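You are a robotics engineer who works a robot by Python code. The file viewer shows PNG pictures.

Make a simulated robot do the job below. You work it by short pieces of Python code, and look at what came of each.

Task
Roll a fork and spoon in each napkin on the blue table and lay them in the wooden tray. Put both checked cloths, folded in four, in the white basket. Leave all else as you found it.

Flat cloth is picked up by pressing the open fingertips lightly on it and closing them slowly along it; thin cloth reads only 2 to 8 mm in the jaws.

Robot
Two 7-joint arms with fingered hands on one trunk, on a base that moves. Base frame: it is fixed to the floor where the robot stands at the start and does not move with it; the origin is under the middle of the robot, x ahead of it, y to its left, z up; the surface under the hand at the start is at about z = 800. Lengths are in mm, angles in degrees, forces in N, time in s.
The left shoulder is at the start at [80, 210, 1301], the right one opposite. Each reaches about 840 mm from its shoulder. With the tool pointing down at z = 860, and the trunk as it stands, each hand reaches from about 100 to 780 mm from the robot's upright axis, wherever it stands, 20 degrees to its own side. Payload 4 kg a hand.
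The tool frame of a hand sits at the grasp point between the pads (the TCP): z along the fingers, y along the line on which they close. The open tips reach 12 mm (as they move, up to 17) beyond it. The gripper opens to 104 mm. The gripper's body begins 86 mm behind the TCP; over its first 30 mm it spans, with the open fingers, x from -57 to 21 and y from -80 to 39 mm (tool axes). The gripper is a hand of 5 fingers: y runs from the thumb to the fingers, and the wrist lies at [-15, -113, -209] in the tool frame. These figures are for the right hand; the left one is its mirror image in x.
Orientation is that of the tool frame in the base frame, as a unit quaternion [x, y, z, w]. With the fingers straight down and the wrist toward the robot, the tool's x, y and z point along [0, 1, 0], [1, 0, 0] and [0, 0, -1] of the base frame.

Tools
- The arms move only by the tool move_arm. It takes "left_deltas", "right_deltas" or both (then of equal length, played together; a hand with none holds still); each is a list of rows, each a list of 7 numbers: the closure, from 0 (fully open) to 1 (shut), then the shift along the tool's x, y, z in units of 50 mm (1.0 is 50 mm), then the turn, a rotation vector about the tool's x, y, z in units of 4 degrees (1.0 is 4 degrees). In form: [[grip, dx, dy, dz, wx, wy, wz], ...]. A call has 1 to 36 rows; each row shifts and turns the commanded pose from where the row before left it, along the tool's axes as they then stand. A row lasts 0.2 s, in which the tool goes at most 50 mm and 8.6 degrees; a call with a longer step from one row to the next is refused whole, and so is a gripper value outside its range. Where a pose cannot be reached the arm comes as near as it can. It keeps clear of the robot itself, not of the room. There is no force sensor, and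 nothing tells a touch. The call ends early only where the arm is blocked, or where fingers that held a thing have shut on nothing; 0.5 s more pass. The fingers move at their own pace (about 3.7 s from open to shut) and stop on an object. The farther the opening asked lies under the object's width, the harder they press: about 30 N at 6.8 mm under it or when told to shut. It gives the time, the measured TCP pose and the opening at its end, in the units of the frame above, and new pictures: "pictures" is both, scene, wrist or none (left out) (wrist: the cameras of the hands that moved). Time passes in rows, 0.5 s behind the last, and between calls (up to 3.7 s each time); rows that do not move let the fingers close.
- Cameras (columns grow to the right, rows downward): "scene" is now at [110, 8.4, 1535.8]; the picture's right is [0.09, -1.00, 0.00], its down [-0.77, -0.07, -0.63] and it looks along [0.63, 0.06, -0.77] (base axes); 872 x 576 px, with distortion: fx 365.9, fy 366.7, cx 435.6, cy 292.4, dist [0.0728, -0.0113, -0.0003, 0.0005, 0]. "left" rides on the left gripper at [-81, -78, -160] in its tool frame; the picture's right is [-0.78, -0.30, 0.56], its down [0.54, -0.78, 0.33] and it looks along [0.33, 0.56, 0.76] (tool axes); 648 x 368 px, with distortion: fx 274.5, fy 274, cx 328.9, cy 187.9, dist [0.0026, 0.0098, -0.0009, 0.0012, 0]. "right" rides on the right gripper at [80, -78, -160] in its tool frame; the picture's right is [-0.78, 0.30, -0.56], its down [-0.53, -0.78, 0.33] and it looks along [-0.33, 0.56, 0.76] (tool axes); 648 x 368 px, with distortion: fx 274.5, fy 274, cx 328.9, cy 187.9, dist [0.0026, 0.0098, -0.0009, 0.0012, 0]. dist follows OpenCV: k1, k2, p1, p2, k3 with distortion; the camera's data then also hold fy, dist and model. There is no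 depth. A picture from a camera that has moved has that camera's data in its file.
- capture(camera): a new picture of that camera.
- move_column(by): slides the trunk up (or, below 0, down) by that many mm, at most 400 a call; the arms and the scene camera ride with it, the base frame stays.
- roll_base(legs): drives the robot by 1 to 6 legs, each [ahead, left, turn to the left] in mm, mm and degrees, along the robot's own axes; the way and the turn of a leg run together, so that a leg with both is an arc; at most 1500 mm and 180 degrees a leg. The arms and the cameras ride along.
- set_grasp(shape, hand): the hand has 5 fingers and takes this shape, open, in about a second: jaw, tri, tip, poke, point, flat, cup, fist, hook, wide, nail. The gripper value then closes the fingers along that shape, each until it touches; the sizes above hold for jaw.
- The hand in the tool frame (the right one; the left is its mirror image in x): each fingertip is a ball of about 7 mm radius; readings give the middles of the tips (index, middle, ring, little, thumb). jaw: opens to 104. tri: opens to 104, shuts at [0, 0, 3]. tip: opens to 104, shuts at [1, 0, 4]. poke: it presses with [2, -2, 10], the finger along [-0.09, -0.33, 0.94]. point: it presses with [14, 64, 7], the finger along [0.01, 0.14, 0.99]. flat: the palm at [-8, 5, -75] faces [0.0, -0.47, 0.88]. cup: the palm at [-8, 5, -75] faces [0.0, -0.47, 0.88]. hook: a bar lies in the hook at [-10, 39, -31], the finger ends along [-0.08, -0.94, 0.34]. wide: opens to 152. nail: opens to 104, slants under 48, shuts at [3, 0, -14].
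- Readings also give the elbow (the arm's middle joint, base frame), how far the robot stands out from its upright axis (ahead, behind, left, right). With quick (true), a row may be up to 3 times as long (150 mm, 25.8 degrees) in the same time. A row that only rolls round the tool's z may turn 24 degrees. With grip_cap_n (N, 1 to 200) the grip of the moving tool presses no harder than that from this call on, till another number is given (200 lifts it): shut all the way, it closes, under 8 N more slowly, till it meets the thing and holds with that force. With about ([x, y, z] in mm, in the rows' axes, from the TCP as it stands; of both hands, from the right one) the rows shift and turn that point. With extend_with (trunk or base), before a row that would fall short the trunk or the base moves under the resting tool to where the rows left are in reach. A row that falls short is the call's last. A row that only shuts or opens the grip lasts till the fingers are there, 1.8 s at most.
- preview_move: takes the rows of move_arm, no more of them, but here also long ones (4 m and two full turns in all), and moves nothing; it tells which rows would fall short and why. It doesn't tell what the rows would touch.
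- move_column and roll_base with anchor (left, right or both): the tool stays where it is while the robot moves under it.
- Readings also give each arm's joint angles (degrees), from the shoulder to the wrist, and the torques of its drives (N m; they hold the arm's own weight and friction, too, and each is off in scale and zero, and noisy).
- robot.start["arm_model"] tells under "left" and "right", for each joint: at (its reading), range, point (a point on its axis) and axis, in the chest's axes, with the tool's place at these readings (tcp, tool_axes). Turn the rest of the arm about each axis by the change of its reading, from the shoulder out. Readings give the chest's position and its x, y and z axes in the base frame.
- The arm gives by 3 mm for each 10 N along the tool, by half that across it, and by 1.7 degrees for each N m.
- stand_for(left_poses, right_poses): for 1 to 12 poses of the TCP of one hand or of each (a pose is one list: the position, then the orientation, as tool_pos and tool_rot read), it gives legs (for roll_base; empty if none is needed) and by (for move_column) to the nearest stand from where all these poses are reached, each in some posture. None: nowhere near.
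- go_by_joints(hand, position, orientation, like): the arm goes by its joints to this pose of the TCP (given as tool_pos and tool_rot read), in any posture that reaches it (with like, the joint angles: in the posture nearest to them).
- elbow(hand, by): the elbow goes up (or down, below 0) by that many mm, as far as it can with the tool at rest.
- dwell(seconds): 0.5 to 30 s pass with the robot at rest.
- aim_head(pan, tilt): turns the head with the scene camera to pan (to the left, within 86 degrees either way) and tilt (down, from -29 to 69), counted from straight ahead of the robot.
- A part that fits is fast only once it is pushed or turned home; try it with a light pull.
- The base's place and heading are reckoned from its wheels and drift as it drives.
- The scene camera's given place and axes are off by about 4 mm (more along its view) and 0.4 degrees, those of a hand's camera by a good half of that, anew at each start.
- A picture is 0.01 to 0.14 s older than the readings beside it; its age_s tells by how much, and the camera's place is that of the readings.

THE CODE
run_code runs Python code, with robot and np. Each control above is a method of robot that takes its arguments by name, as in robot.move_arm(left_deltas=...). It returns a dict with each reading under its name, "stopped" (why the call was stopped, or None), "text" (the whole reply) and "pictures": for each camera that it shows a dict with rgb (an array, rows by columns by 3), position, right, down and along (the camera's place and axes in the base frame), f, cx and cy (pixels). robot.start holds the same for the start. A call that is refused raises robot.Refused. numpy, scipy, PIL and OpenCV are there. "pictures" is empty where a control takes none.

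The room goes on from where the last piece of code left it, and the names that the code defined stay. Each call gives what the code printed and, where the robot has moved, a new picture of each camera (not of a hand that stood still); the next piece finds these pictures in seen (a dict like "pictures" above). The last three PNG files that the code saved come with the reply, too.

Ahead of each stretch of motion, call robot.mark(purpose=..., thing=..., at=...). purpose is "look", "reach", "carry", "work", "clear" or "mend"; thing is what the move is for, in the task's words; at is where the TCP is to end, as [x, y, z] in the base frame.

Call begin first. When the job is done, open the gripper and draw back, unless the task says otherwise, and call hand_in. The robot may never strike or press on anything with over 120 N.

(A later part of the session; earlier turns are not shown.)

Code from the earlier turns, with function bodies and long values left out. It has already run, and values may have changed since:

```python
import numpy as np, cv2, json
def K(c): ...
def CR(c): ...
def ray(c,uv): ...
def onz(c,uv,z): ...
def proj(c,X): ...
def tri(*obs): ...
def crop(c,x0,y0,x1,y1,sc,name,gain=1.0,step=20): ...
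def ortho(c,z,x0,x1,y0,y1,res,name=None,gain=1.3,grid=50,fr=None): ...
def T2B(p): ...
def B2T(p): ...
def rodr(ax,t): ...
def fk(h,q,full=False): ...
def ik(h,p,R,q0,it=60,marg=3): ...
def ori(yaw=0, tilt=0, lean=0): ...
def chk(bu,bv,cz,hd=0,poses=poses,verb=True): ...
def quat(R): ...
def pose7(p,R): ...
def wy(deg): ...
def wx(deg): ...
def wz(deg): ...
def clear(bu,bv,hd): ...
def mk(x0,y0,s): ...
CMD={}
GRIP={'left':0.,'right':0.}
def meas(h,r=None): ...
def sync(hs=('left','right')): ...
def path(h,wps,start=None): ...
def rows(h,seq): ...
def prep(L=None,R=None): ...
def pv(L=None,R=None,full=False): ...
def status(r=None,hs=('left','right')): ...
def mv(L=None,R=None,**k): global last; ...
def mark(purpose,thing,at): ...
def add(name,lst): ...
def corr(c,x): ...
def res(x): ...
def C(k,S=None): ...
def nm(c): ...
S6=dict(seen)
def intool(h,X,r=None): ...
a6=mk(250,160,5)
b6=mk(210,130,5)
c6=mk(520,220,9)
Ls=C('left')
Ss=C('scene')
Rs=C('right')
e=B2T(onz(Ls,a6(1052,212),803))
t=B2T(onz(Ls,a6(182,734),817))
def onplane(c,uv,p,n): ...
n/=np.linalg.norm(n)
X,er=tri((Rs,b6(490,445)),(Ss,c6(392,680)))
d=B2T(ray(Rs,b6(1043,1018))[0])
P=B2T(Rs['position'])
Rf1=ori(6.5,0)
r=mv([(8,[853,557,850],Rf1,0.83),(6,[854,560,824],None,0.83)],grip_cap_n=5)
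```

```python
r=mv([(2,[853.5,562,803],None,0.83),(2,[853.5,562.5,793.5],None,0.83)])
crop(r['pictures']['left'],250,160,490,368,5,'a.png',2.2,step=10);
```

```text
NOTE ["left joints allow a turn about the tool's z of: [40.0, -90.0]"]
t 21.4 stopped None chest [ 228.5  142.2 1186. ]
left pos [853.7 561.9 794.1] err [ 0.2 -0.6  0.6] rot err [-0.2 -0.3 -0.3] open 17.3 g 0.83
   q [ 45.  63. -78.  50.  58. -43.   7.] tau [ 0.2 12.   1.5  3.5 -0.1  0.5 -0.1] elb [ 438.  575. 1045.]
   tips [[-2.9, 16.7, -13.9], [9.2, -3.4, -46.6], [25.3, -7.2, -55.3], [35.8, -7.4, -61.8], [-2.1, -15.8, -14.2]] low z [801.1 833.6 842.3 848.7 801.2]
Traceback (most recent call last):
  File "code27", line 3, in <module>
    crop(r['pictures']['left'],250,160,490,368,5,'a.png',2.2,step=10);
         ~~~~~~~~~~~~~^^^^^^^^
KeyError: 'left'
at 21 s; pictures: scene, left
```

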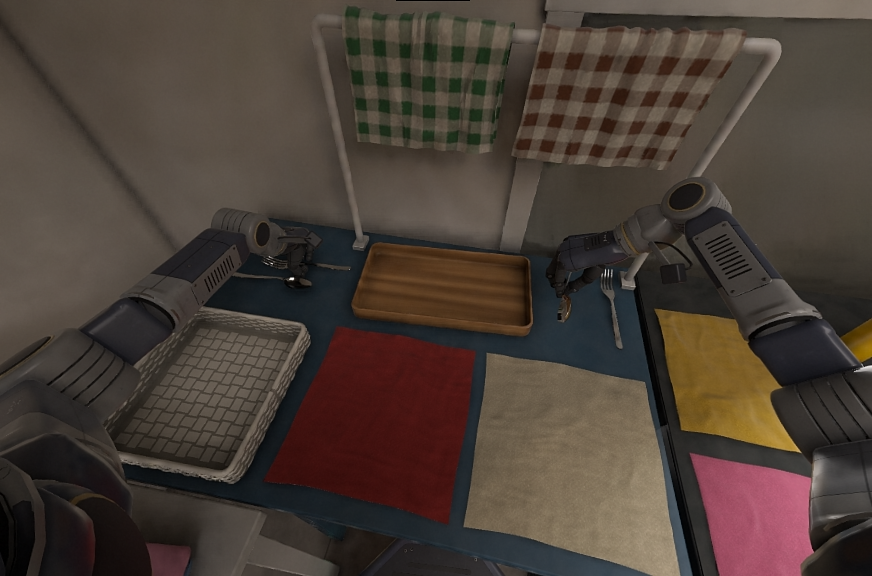

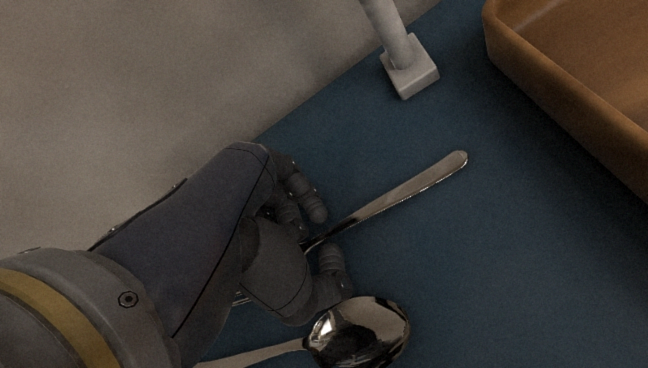

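```python
r=mv([(1,None,None,1.0),(1,None,None,1.0)],grip_cap_n=5)
p=CMD['left'][0]
r=mv([(p+[0,0,8*i],CMD['left'][1],1.0) for i in range(1,6)])
```

```text
NOTE ["left joints allow a turn about the tool's z of: [40.0, -90.0]"]
t 23.1 stopped None chest [ 228.6  142.3 1185.9]
left pos [853.3 561.9 793.2] err [-0.2 -0.6 -0.3] rot err [-0.2 -0.1 -0.3] open 1.9 g 1.0
   q [ 45.  63. -79.  50.  58. -43.   7.] tau [-0.8 13.3  2.   3.2 -0.   0.8 -0.1] elb [ 438.  575. 1044.]
   tips [[-4.0, 4.9, -15.2], [8.7, -3.9, -53.4], [24.7, -6.6, -60.3], [35.9, -7.9, -66.9], [-2.7, -8.7, -16.9]] low z [801.4 839.6 846.4 852.9 803.1]
NOTE ["left joints allow a turn about the tool's z of: [50.0, -90.0]"]
t 24.6 stopped None chest [ 228.6  142.3 1185.9]
left pos [853.2 562.4 833.8] err [-0.3 -0.1  0.3] rot err [-0.1 -0.1 -0.2] open 0.0 g 1.0
   q [ 47.  66. -77.  54.  58. -49.   9.] tau [-0.4 13.9  2.3  3.5 -0.1  0.9 -0. ] elb [ 435.  585. 1058.]
   tips [[-4.1, 3.9, -14.2], [8.7, -3.9, -53.4], [24.9, -6.5, -61.9], [36.2, -6.9, -67.4], [-1.6, -8.5, -15.2]] low z [841.  880.2 888.7 894.1 842. ]
at 25 s; pictures: scene, left
```

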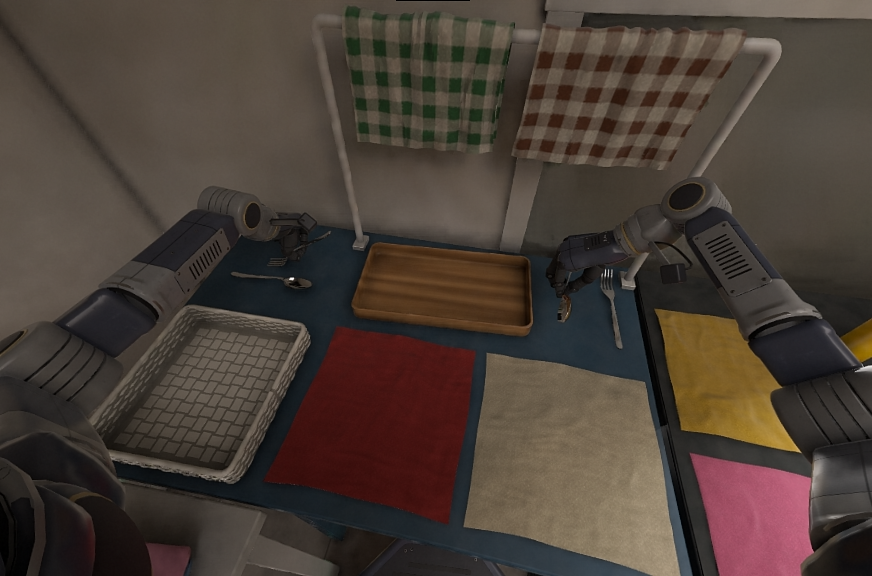

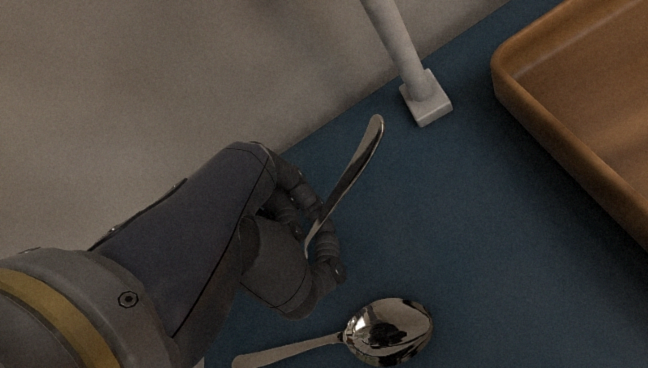

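```python
S7=dict(seen)
crop(S7['left'],220,90,460,368,4.5,'a.png',2.4,step=10);
crop(S7['scene'],225,195,355,300,10,'b.png',2.4,step=10);
```

```text
at 25 s; pictures: a.png, b.png
```

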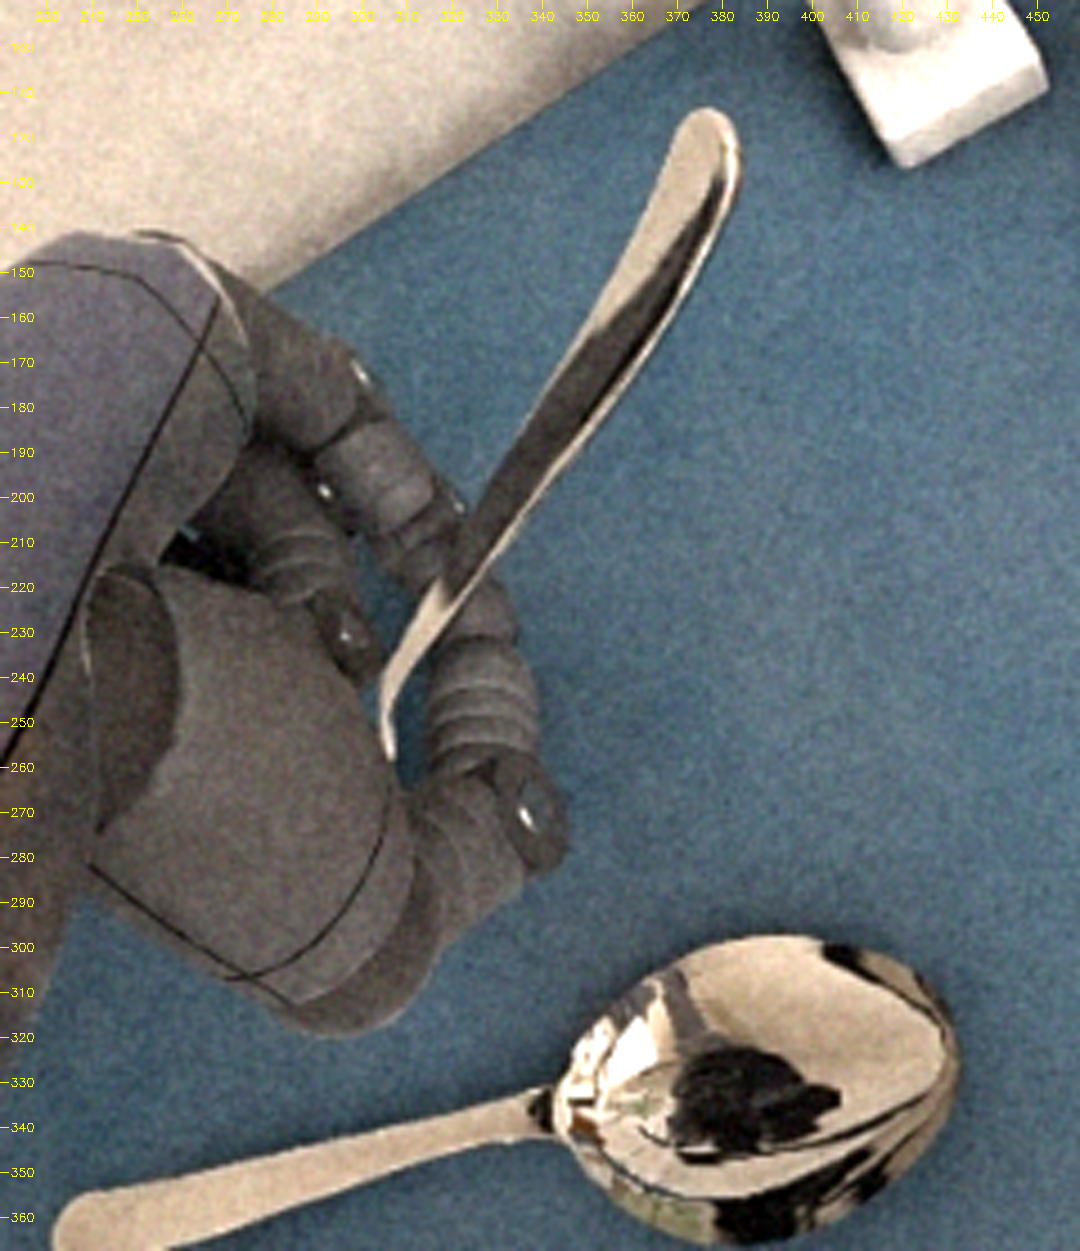

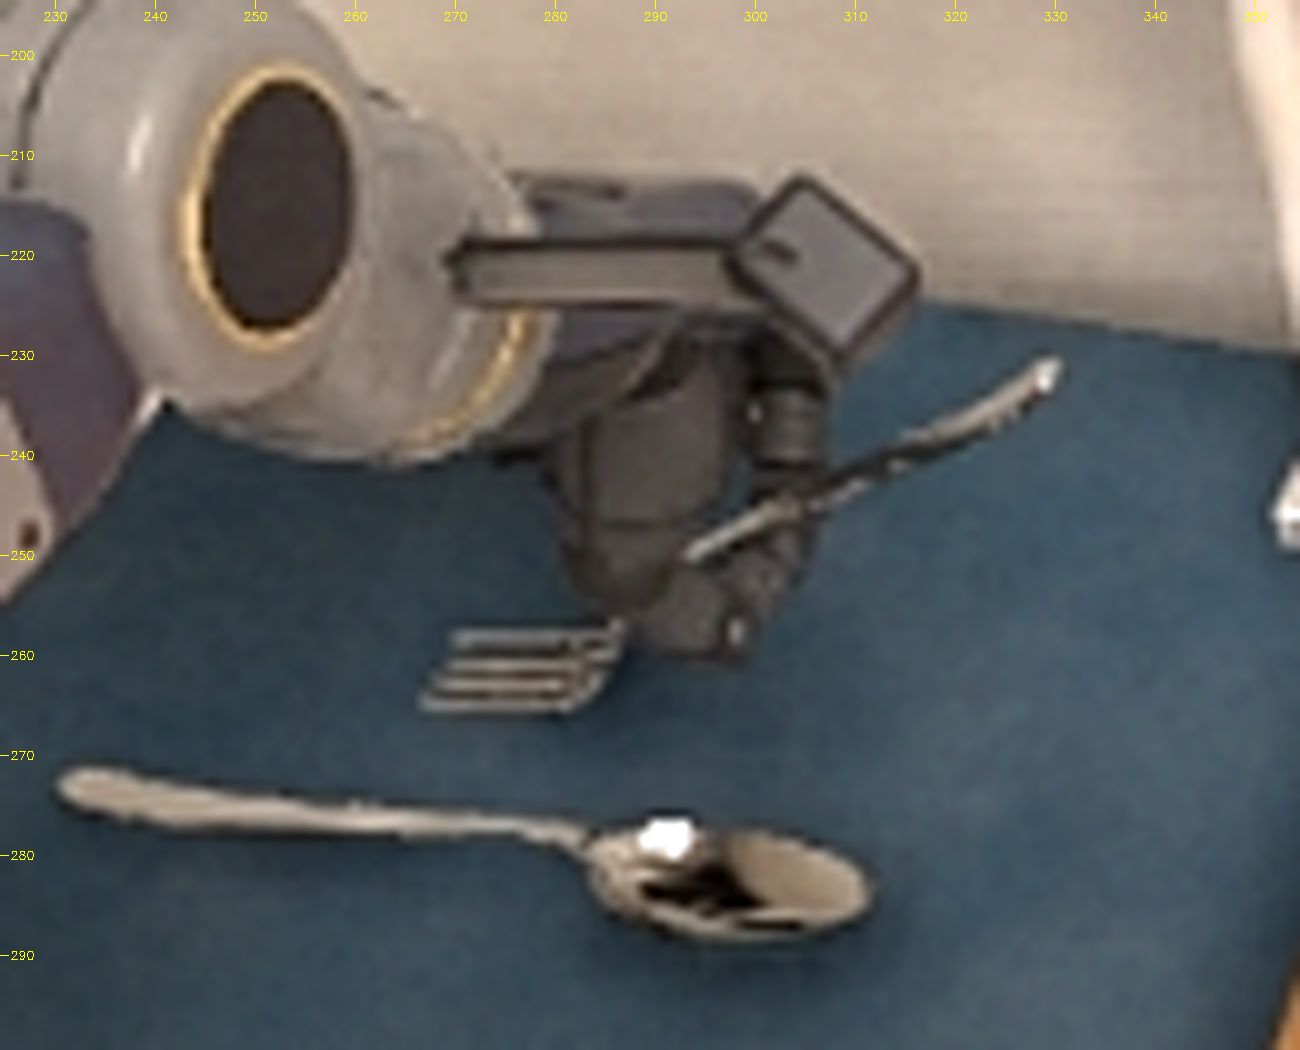

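```python
mark("mend","fork: lay it back and take it with three fingers",[853.5,565,835])
r=mv([(4,[853.5,560,795],None,1.0),(1,None,None,0.8),(3,[853.5,563,838],None,0.8)])
r=robot.set_grasp(shape='tri',hand='left');last=r;GRIP['left']=0.;status(r,('left',))
```

```text
NOTE ["left joints allow a turn about the tool's z of: [50.0, -90.0]"]
t 27.2 stopped None chest [ 228.5  142.3 1186.5]
left pos [853.6 563.1 837.8] err [ 0.1  0.1 -0.2] rot err [-0.1 -0.1 -0.2] open 20.8 g 0.8
   q [ 47.  66. -77.  54.  58. -49.   9.] tau [-0.1 13.2  2.1  3.8 -0.1  0.8  0. ] elb [ 435.  585. 1060.]
   tips [[-2.6, 18.0, -14.3], [8.3, -4.0, -46.9], [24.9, -6.4, -54.8], [36.4, -7.9, -62.0], [-2.6, -17.6, -14.5]] low z [845.1 877.7 885.6 892.7 845.3]
t 28.2 stopped None chest [ 228.5  142.3 1186.5]
left pos [853.6 562.8 837.5] err [ 0.1 -0.2 -0.5] rot err [-0.2 -0.1 -0.3] open 98.6 g 0.0
   q [ 47.  66. -77.  54.  58. -49.   9.] tau [-0.4 13.6  2.   3.5 -0.1  0.9 -0. ] elb [ 435.  585. 1059.]
   tips [[-7.9, 54.9, 3.9], [8.6, 53.0, 5.1], [24.9, -6.4, -54.8], [36.4, -7.9, -62.0], [-1.5, -58.1, 2.6]] low z [826.7 825.5 885.2 892.3 827.8]
at 28 s; pictures: scene, left
```

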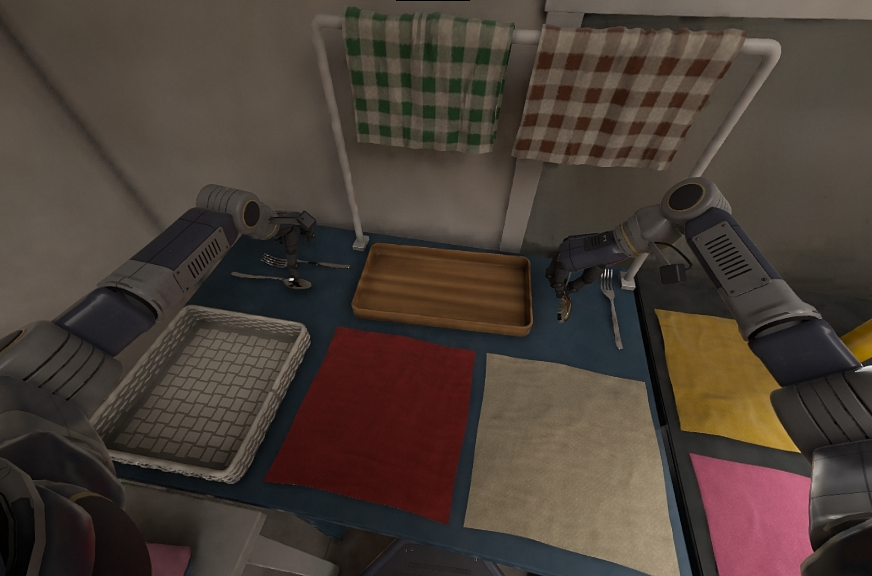

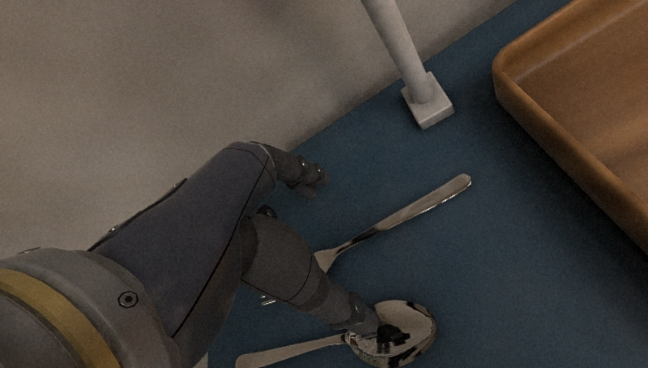

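```python
S8=dict(seen)
crop(S8['left'],220,150,490,368,5,'a.png',2.2,step=10);
def pick(c,uv,z): return B2T(onz(c,uv,z))
Ls=C('left')
print(pick(Ls,(470,179),803),pick(Ls,(336,251),812),pick(Ls,(263,304),823))
```

```text
[866.7 464.4 803. ] [854.3 575.6 812. ] [833.1 648.9 823. ]
at 28 s; pictures: a.png
```

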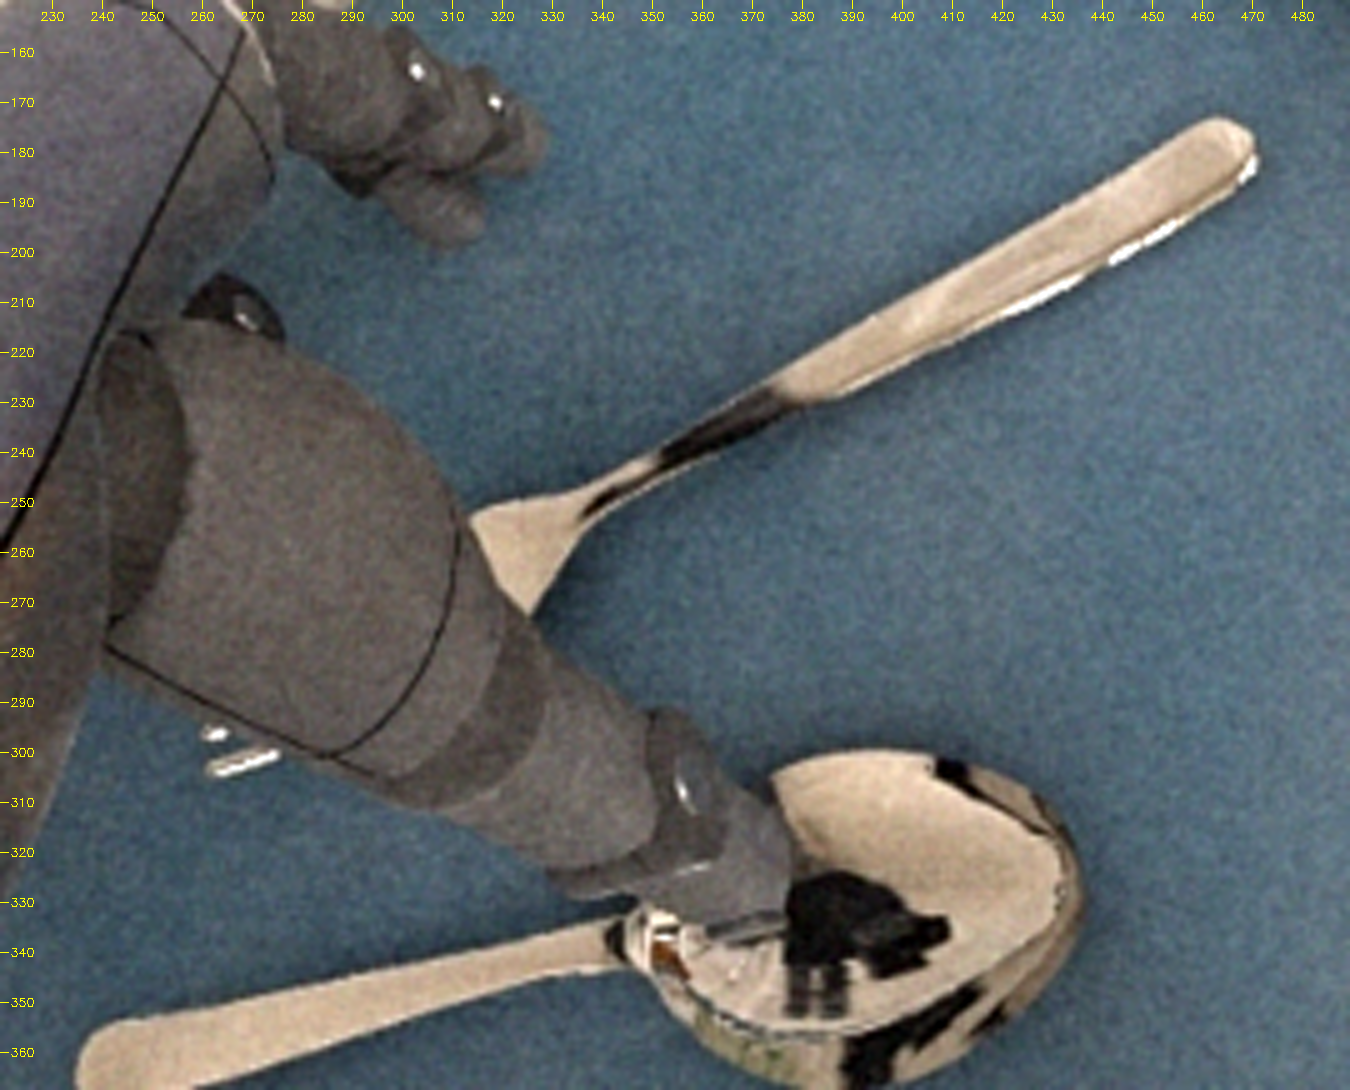

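```python
r=mv([(11,[854.8,573,830],ori(6.5,-2),0.77),(3,[854.8,573,812.2],None,0.77)],grip_cap_n=8)
```

```text
NOTE ["left joints allow a turn about the tool's z of: [50.0, -90.0]"]
t 31.5 stopped None chest [ 228.3  142.2 1185.6]
left pos [855.3 572.8 812.6] err [ 0.5 -0.2  0.4] rot err [-0.1  0.2 -0.1] open 24.3 g 0.77
   q [ 47.  64. -78.  51.  58. -44.   6.] tau [-0.6 13.2  2.   3.3 -0.1  0.7 -0. ] elb [ 432.  582. 1049.]
   tips [[-9.3, 15.8, 3.1], [9.1, 18.0, 2.7], [25.2, -6.8, -56.2], [35.9, -8.3, -63.5], [0.0, -17.0, 1.7]] low z [803.  803.5 861.5 868.8 803.4]
at 31 s; pictures: scene, left
```

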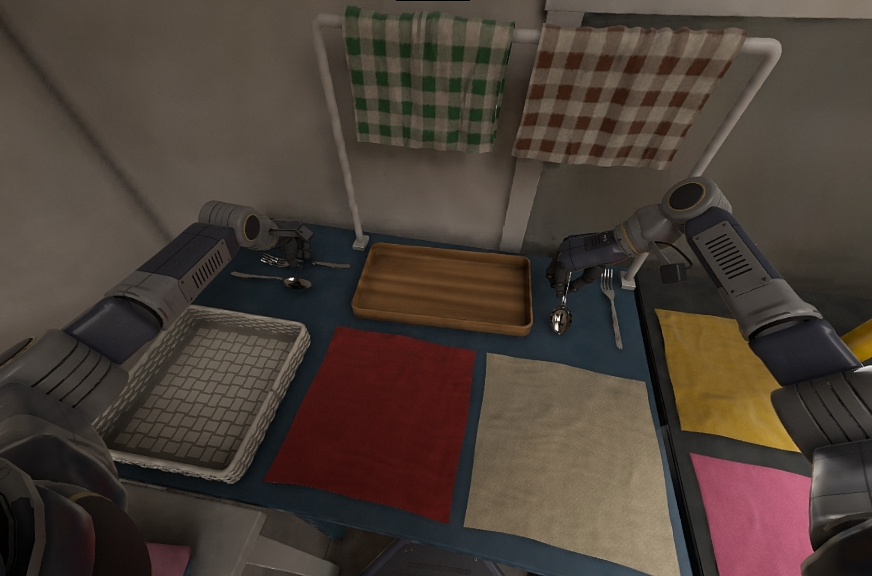

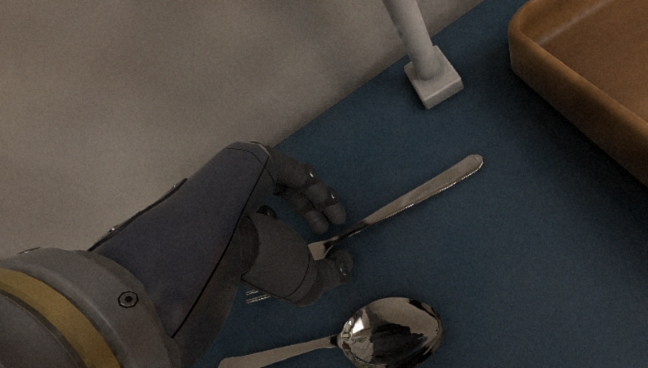

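```python
r=mv([(1,[854.8,573,810.0],None,0.77),(1,None,None,1.0),(1,None,None,1.0)],grip_cap_n=8)
p=CMD['left'][0]
r=mv([(p+[0,0,z],CMD['left'][1],1.0) for z in (6,14,22,30)])
cr=robot.capture(camera='right')['pictures']['right']
crop(cr,200,130,450,360,4,'a.png',2.2,step=10);
```

```text
NOTE ["left joints allow a turn about the tool's z of: [50.0, -90.0]"]
t 33.6 stopped None chest [ 228.2  142.1 1185.5]
left pos [855.4 572.7 811.6] err [ 0.6 -0.3  1.6] rot err [-0.1  0.2 -0.1] open 2.7 g 1.0
   q [ 47.  64. -78.  51.  58. -44.   6.] tau [-0.1 11.7  1.4  3.2 -0.1  0.6 -0.1] elb [ 432.  582. 1049.]
   tips [[-7.8, 4.1, 2.9], [8.9, 4.4, 2.8], [25.3, -6.9, -61.1], [35.6, -6.9, -66.9], [0.5, -4.4, 1.5]] low z [801.8 801.9 865.4 871.2 803. ]
NOTE ["left joints allow a turn about the tool's z of: [50.0, -90.0]"]
t 34.9 stopped None chest [ 228.6  142.4 1185.5]
left pos [854.8 572.2 839.9] err [-0.  -0.8 -0.1] rot err [-0.1  0.2 -0.1] open 0.0 g 1.0
   q [ 48.  66. -77.  55.  58. -48.   8.] tau [-0.7 14.1  2.6  3.7 -0.1  0.8  0. ] elb [ 430.  588. 1058.]
   tips [[-8.6, 2.7, 4.2], [8.9, 3.7, 3.8], [25.3, -6.9, -61.1], [35.6, -6.9, -66.9], [0.4, -5.0, 2.7]] low z [828.8 829.2 893.7 899.5 830. ]
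at 35 s; pictures: scene, left, a.png
```

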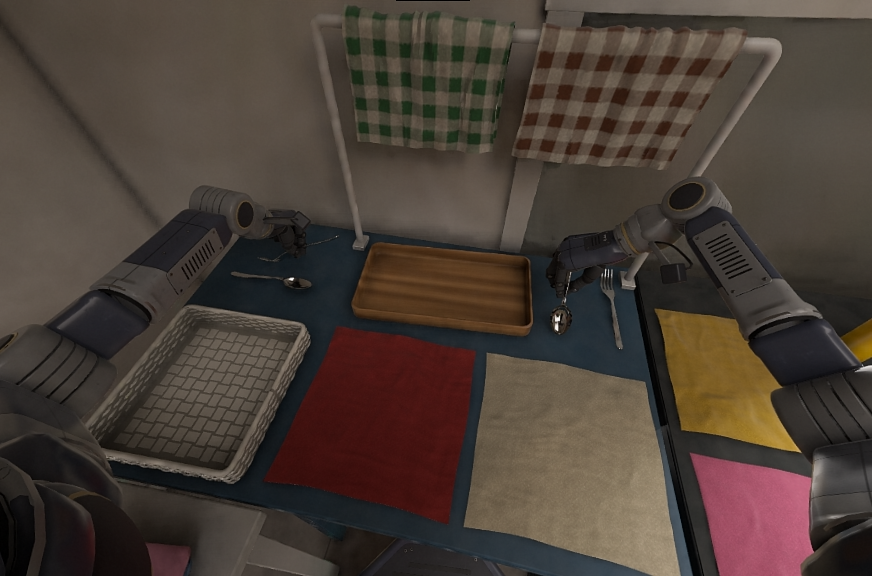

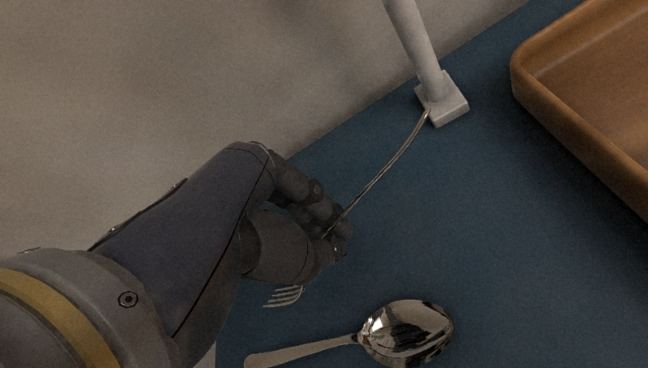

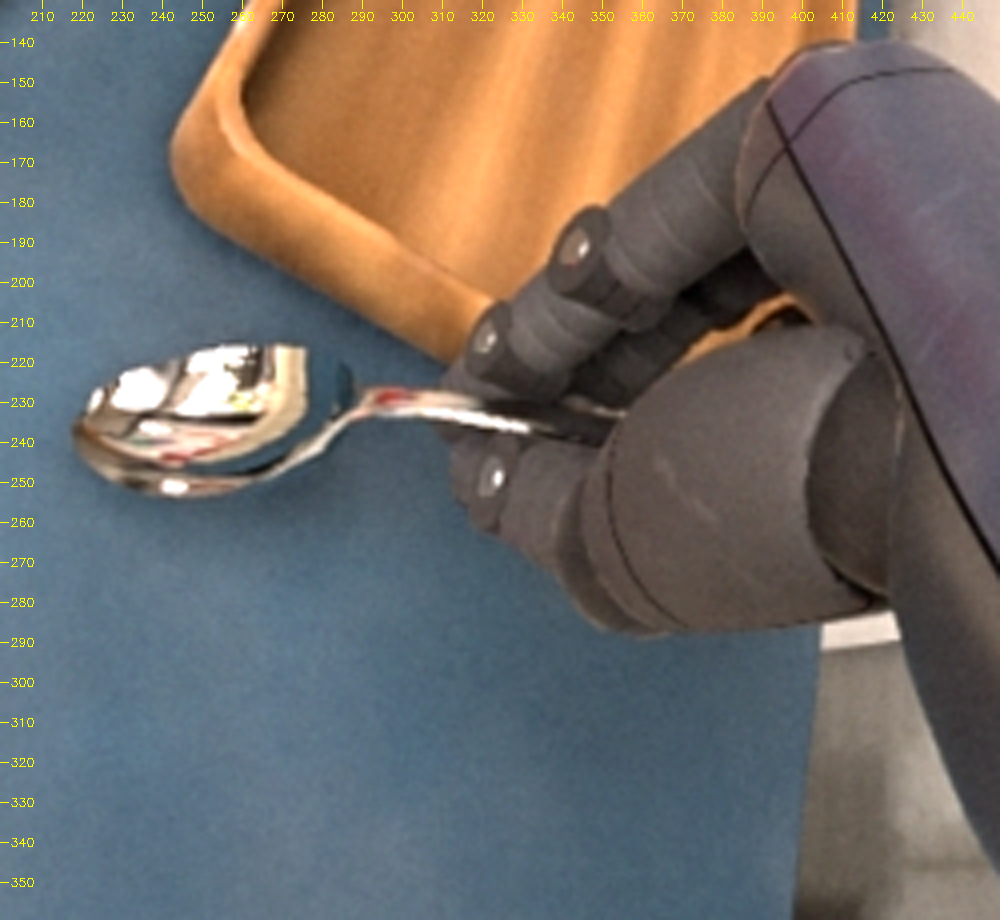

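```python
S9=dict(seen);S9['right']=cr
crop(S9['left'],220,90,460,340,4.5,'a.png',2.4,step=10);
crop(S9['scene'],225,195,355,300,10,'b.png',2.4,step=10);
crop(S9['scene'],520,220,630,340,9,'c.png',2.2,step=10);
```

```text
at 35 s; pictures: a.png, b.png, c.png
```

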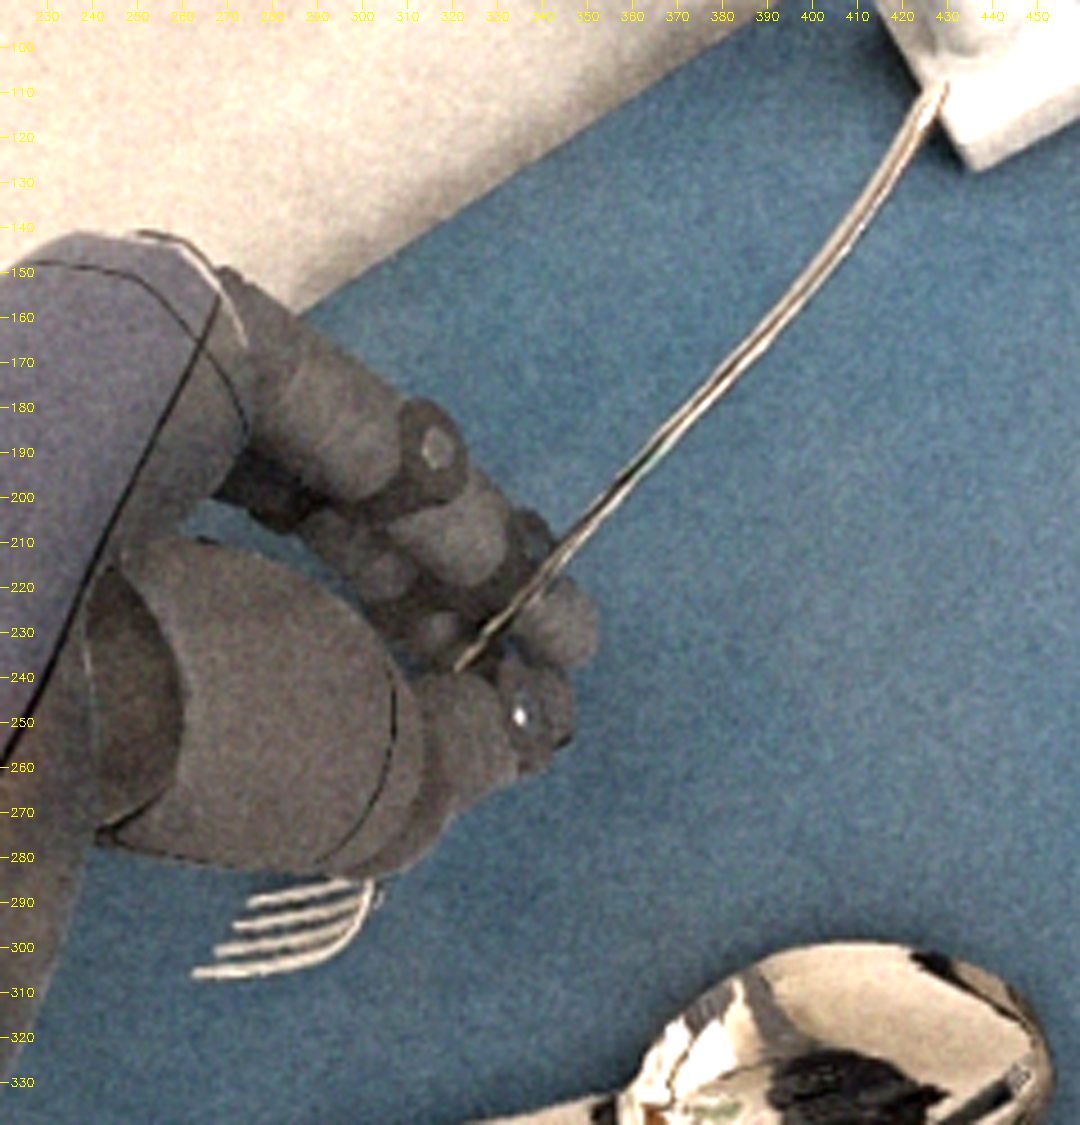

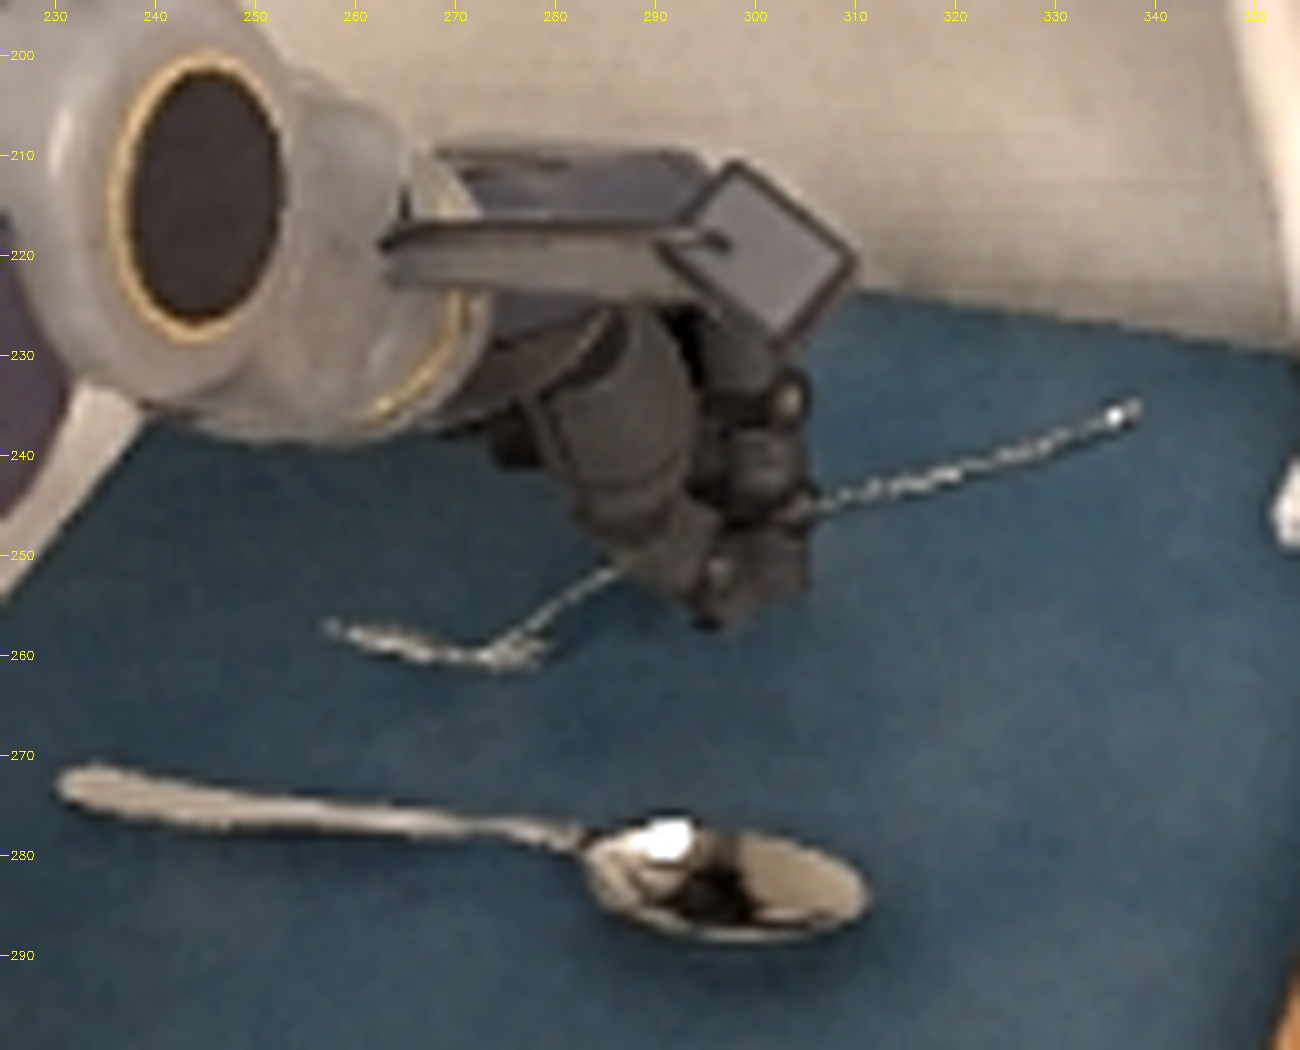

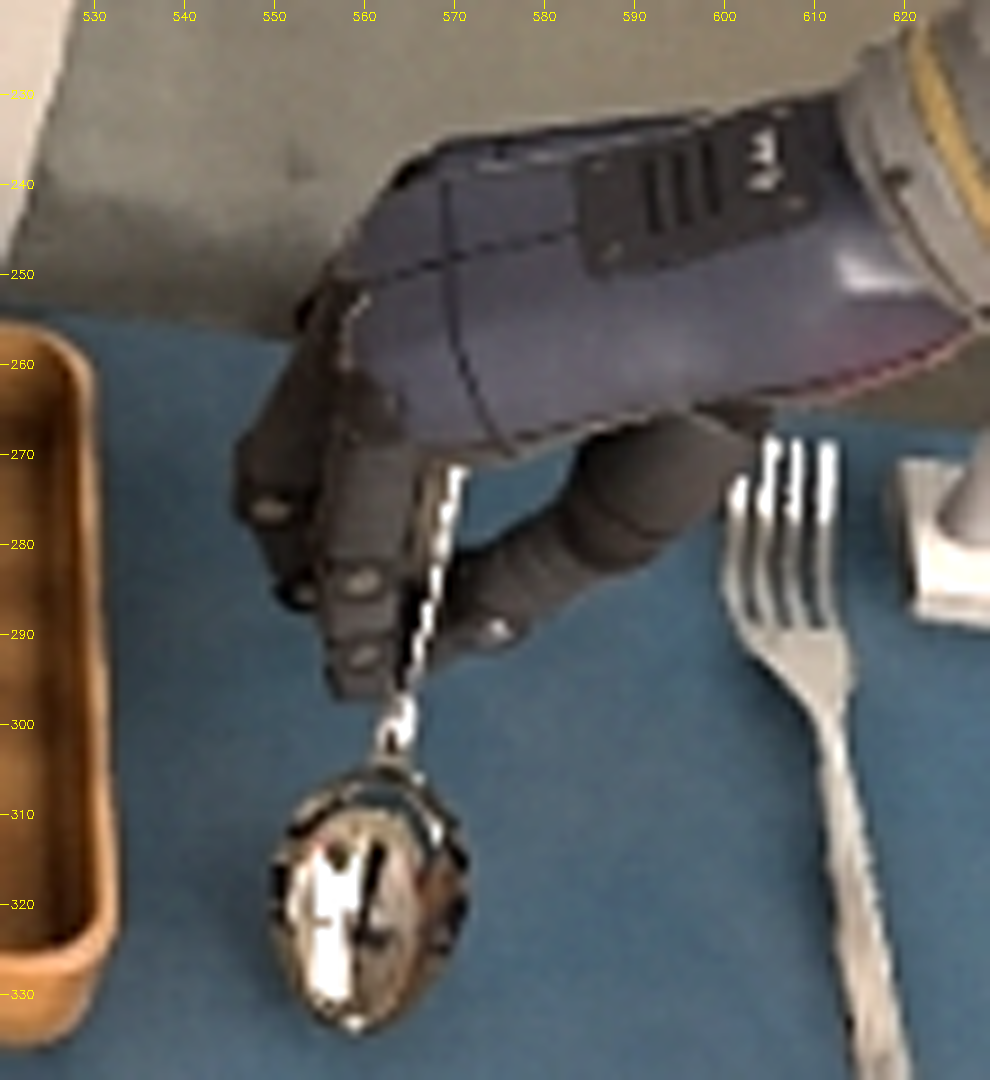

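```python
Ls=C('left',S9);Ss=C('scene',S9);Rs=C('right',S9)
al=mk(220,90,4.5);bs=mk(225,195,10);cs=mk(520,220,9);ar=mk(200,130,4)
for n,h,o in [('fork end','left',[(Ls,al(945,82)),(Ss,bs(1140,403))]),('tine near','left',[(Ls,al(193,973)),(Ss,bs(322,626))]),('belly near','left',[(Ls,al(335,955)),(Ss,bs(480,660))]),
 ('spoon tip','right',[(Rs,ar(73,430)),(Ss,cs(352,1032))]),('spoon neck','right',[(Rs,ar(362,402)),(Ss,cs(392,755))]),('spoon handle','right',[(Rs,ar(600,432)),(Ss,cs(435,520))])]:
    X,e=tri(*o);print(n,B2T(X),intool(h,B2T(X)),e)
print(robot.capture(camera='right')['text'])
```

```text
fork end [877.1 476.2 885.7] [-98.   13.  -45.4] [1.3, 1.3]
tine near [833.8 660.9 824.6] [ 90.5 -11.5  14.9] [0.7, 0.7]
belly near [824.9 617.8 833.2] [ 48.6 -24.8   5.9] [0.7, 0.7]
spoon tip [770.7  -2.9 806.2] [ 55.9 -13.   66.4] [1.2, 1.2]
spoon neck [802.    4.1 864.5] [23.3 -2.7  9.2] [0.2, 0.2]
spoon handle [831.2   4.4 901. ] [ -6.5  -0.3 -26.6] [3.9, 3.9]
taken
at 35 s; pictures: none, as the robot has not moved
```

```python
L6=C('left',S6)
tn=[pick(L6,a6(*q),821) for q in [(169,688),(178,723),(186,751),(192,782)]];print(tn,np.linalg.norm(tn[0]-tn[3]))
near=B2T(tri((Ls,al(193,973)),(Ss,bs(322,626)))[0])
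d=B2T(ray(Ls,al(248,903))[0]);P=B2T(Ls['position'])
for z in (801,804,807,810,813):
    X=P+d*(z-P[2])/d[2];print(X,np.linalg.norm(X-near),(proj(Ss,T2B(X))[0]+.5-[225,195])*10)
print(meas('left')[0],meas('right')[0])
```

```text
[array([849.9, 652.1, 821. ]), array([842.6, 651.1, 821. ]), array([836.8, 650.1, 821. ]), array([830.8, 649.7, 821. ])] 19.24992389266239
[850.3 667.  801. ] 29.41186200790726 [374.3 647. ]
[849.3 664.2 804. ] 25.92303951755128 [378.8 642.8]
[848.2 661.4 807. ] 22.694964962092964 [383.3 638.7]
[847.1 658.6 810. ] 19.85522594126015 [387.9 634.5]
[846.  655.7 813. ] 17.592886786201728 [392.6 630.3]
[854.8 572.2 839.9] [825.1   6.5 874.4]
at 35 s; pictures: none, as the robot has not moved
```

```python
Rp=wx(15)@ori(-7,-2)
L=[(4,[848,568,885],wx(13)@ori(5,-2),1),(9,[640,345,885],Rp,1),(4,[591,301,845],None,1),(3,[591,301,822],wx(12)@ori(-7,-2),1)]
R=[(4,[838,-12,852],None,1),(5,[856,-24,813.5],wx(2)@ori(90),1),(3,None,None,0.8),(3,[850,-24,845],None,0.7)]
pv(L,R)
```

```text
left_deltas 20 max step 44.9 4.5
right_deltas 20 max step 15.4 0.7
every row is in reach
left fingertips at the last pose, as now bent (base frame): [[648.0, 131.0, 816.0], [656.0, 146.0, 819.0], [646.0, 154.0, 886.0], [649.0, 162.0, 894.0], [644.0, 142.0, 819.0]]
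right fingertips at the last pose, as now bent (base frame): [[810.0, -234.0, 841.0], [827.0, -239.0, 841.0], [841.0, -248.0, 845.0], [860.0, -241.0, 859.0], [815.0, -244.0, 843.0]]
at 35 s; pictures: scene
```

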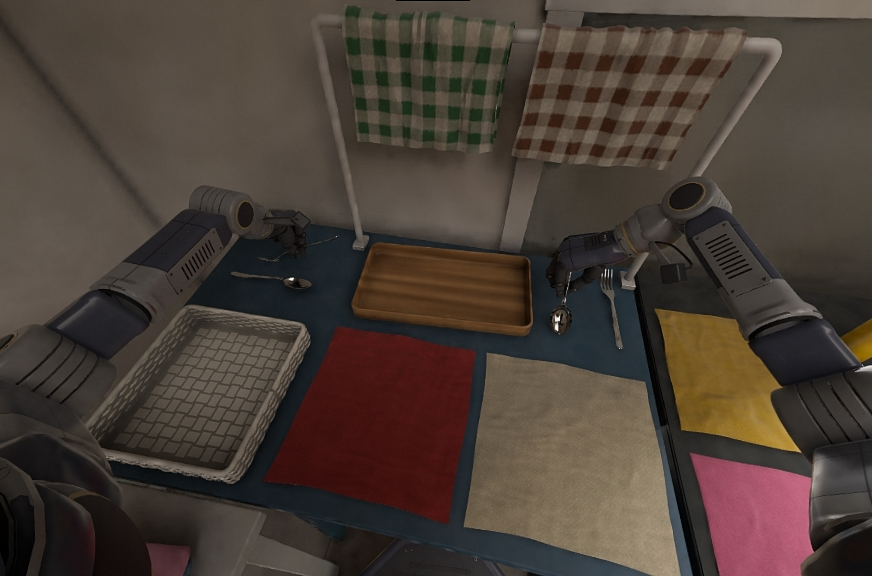

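```python
mark("carry","fork to the red napkin (right hand lays the slipped spoon back)",[591,301,822])
r=mv(L,R)
```

```text
NOTE ["left joints allow a turn about the tool's z of: [240.0, -50.0]", "right joints allow a turn about the tool's z of: [210.0, -20.0]"]
t 39.4 stopped None chest [ 227.9  141.7 1185.9]
left pos [591.1 300.5 821.6] err [ 0.1 -0.5 -0.4] rot err [ 0.2 -0.1  0. ] open 0.0 g 1.0
   q [  54.   52. -118.  122.    5.  -85.   62.] tau [-1.   5.6  1.3  4.3 -0.9  0.3  0. ] elb [ 391.  575. 1008.]
   tips [[-7.6, 1.1, 4.8], [8.8, 3.0, 2.8], [24.9, -5.0, -63.0], [35.7, -7.0, -68.4], [1.4, -4.8, 2.8]] low z [808.3 813.7 881.4 888.9 812.1]
right pos [849.7 -24.8 844.8] err [-0.3 -0.8 -0.2] rot err [-0.  -0.1  0.2] open 31.6 g 0.7
   q [ 30.  67. -61.  35.  93. -84. -88.] tau [ 0.3 13.7  3.4  4.1  0.9 -0.1  0.1] elb [ 565. -189. 1060.]
   tips [[6.3, 21.5, 4.3], [-11.4, 22.9, 3.9], [-28.0, 22.8, 1.2], [-42.5, 24.9, -11.9], [0.2, -24.1, 2.7]] low z [834.2 834.7 837.4 850.6 834.3]
at 39 s; pictures: scene, right, left
```

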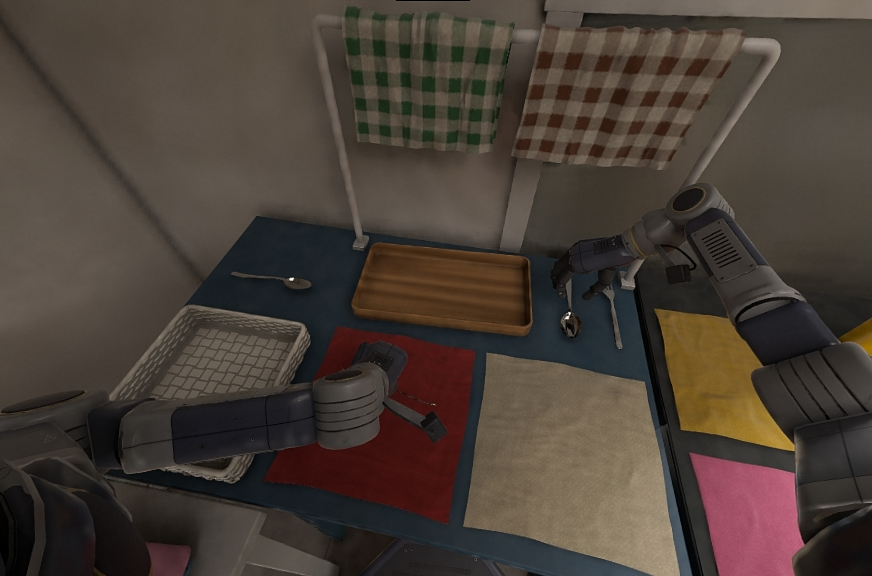

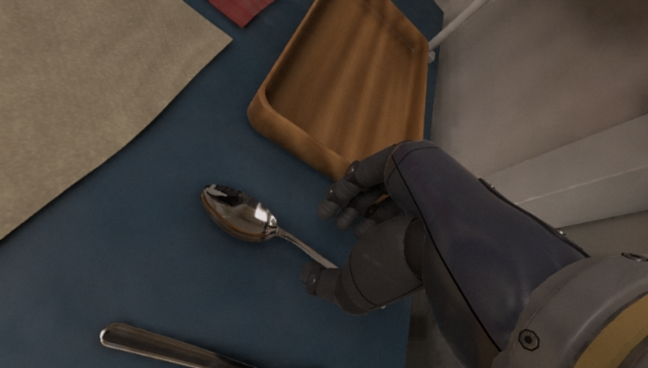

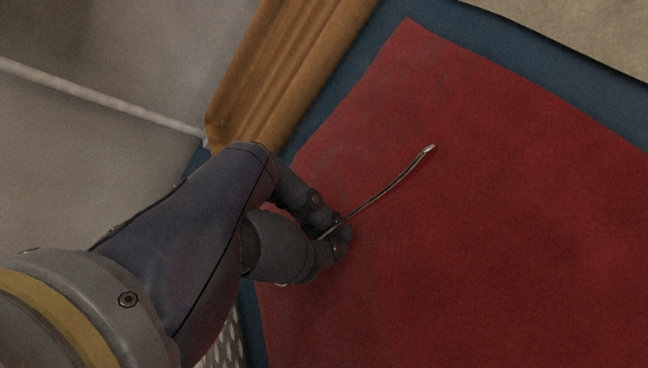

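```python
S10=dict(seen);Ls=C('left');Ss=C('scene');Rs=C('right')
X,e=tri((Ls,(435,146)),(Ss,(437,405)));print(B2T(X),e,intool('left',B2T(X)))
ortho(Rs,813,700,960,-150,80,0.25,'a.png',gain=2,grid=20,fr=T2B);
ortho(C('left',S9),814,740,900,490,730,0.2,'b.png',gain=2,grid=20,fr=T2B);
```

```text
[562.7 202.7 858.4] [2.0, 2.0] [-90.5 -15.5 -57.2]
at 39 s; pictures: a.png, b.png
```

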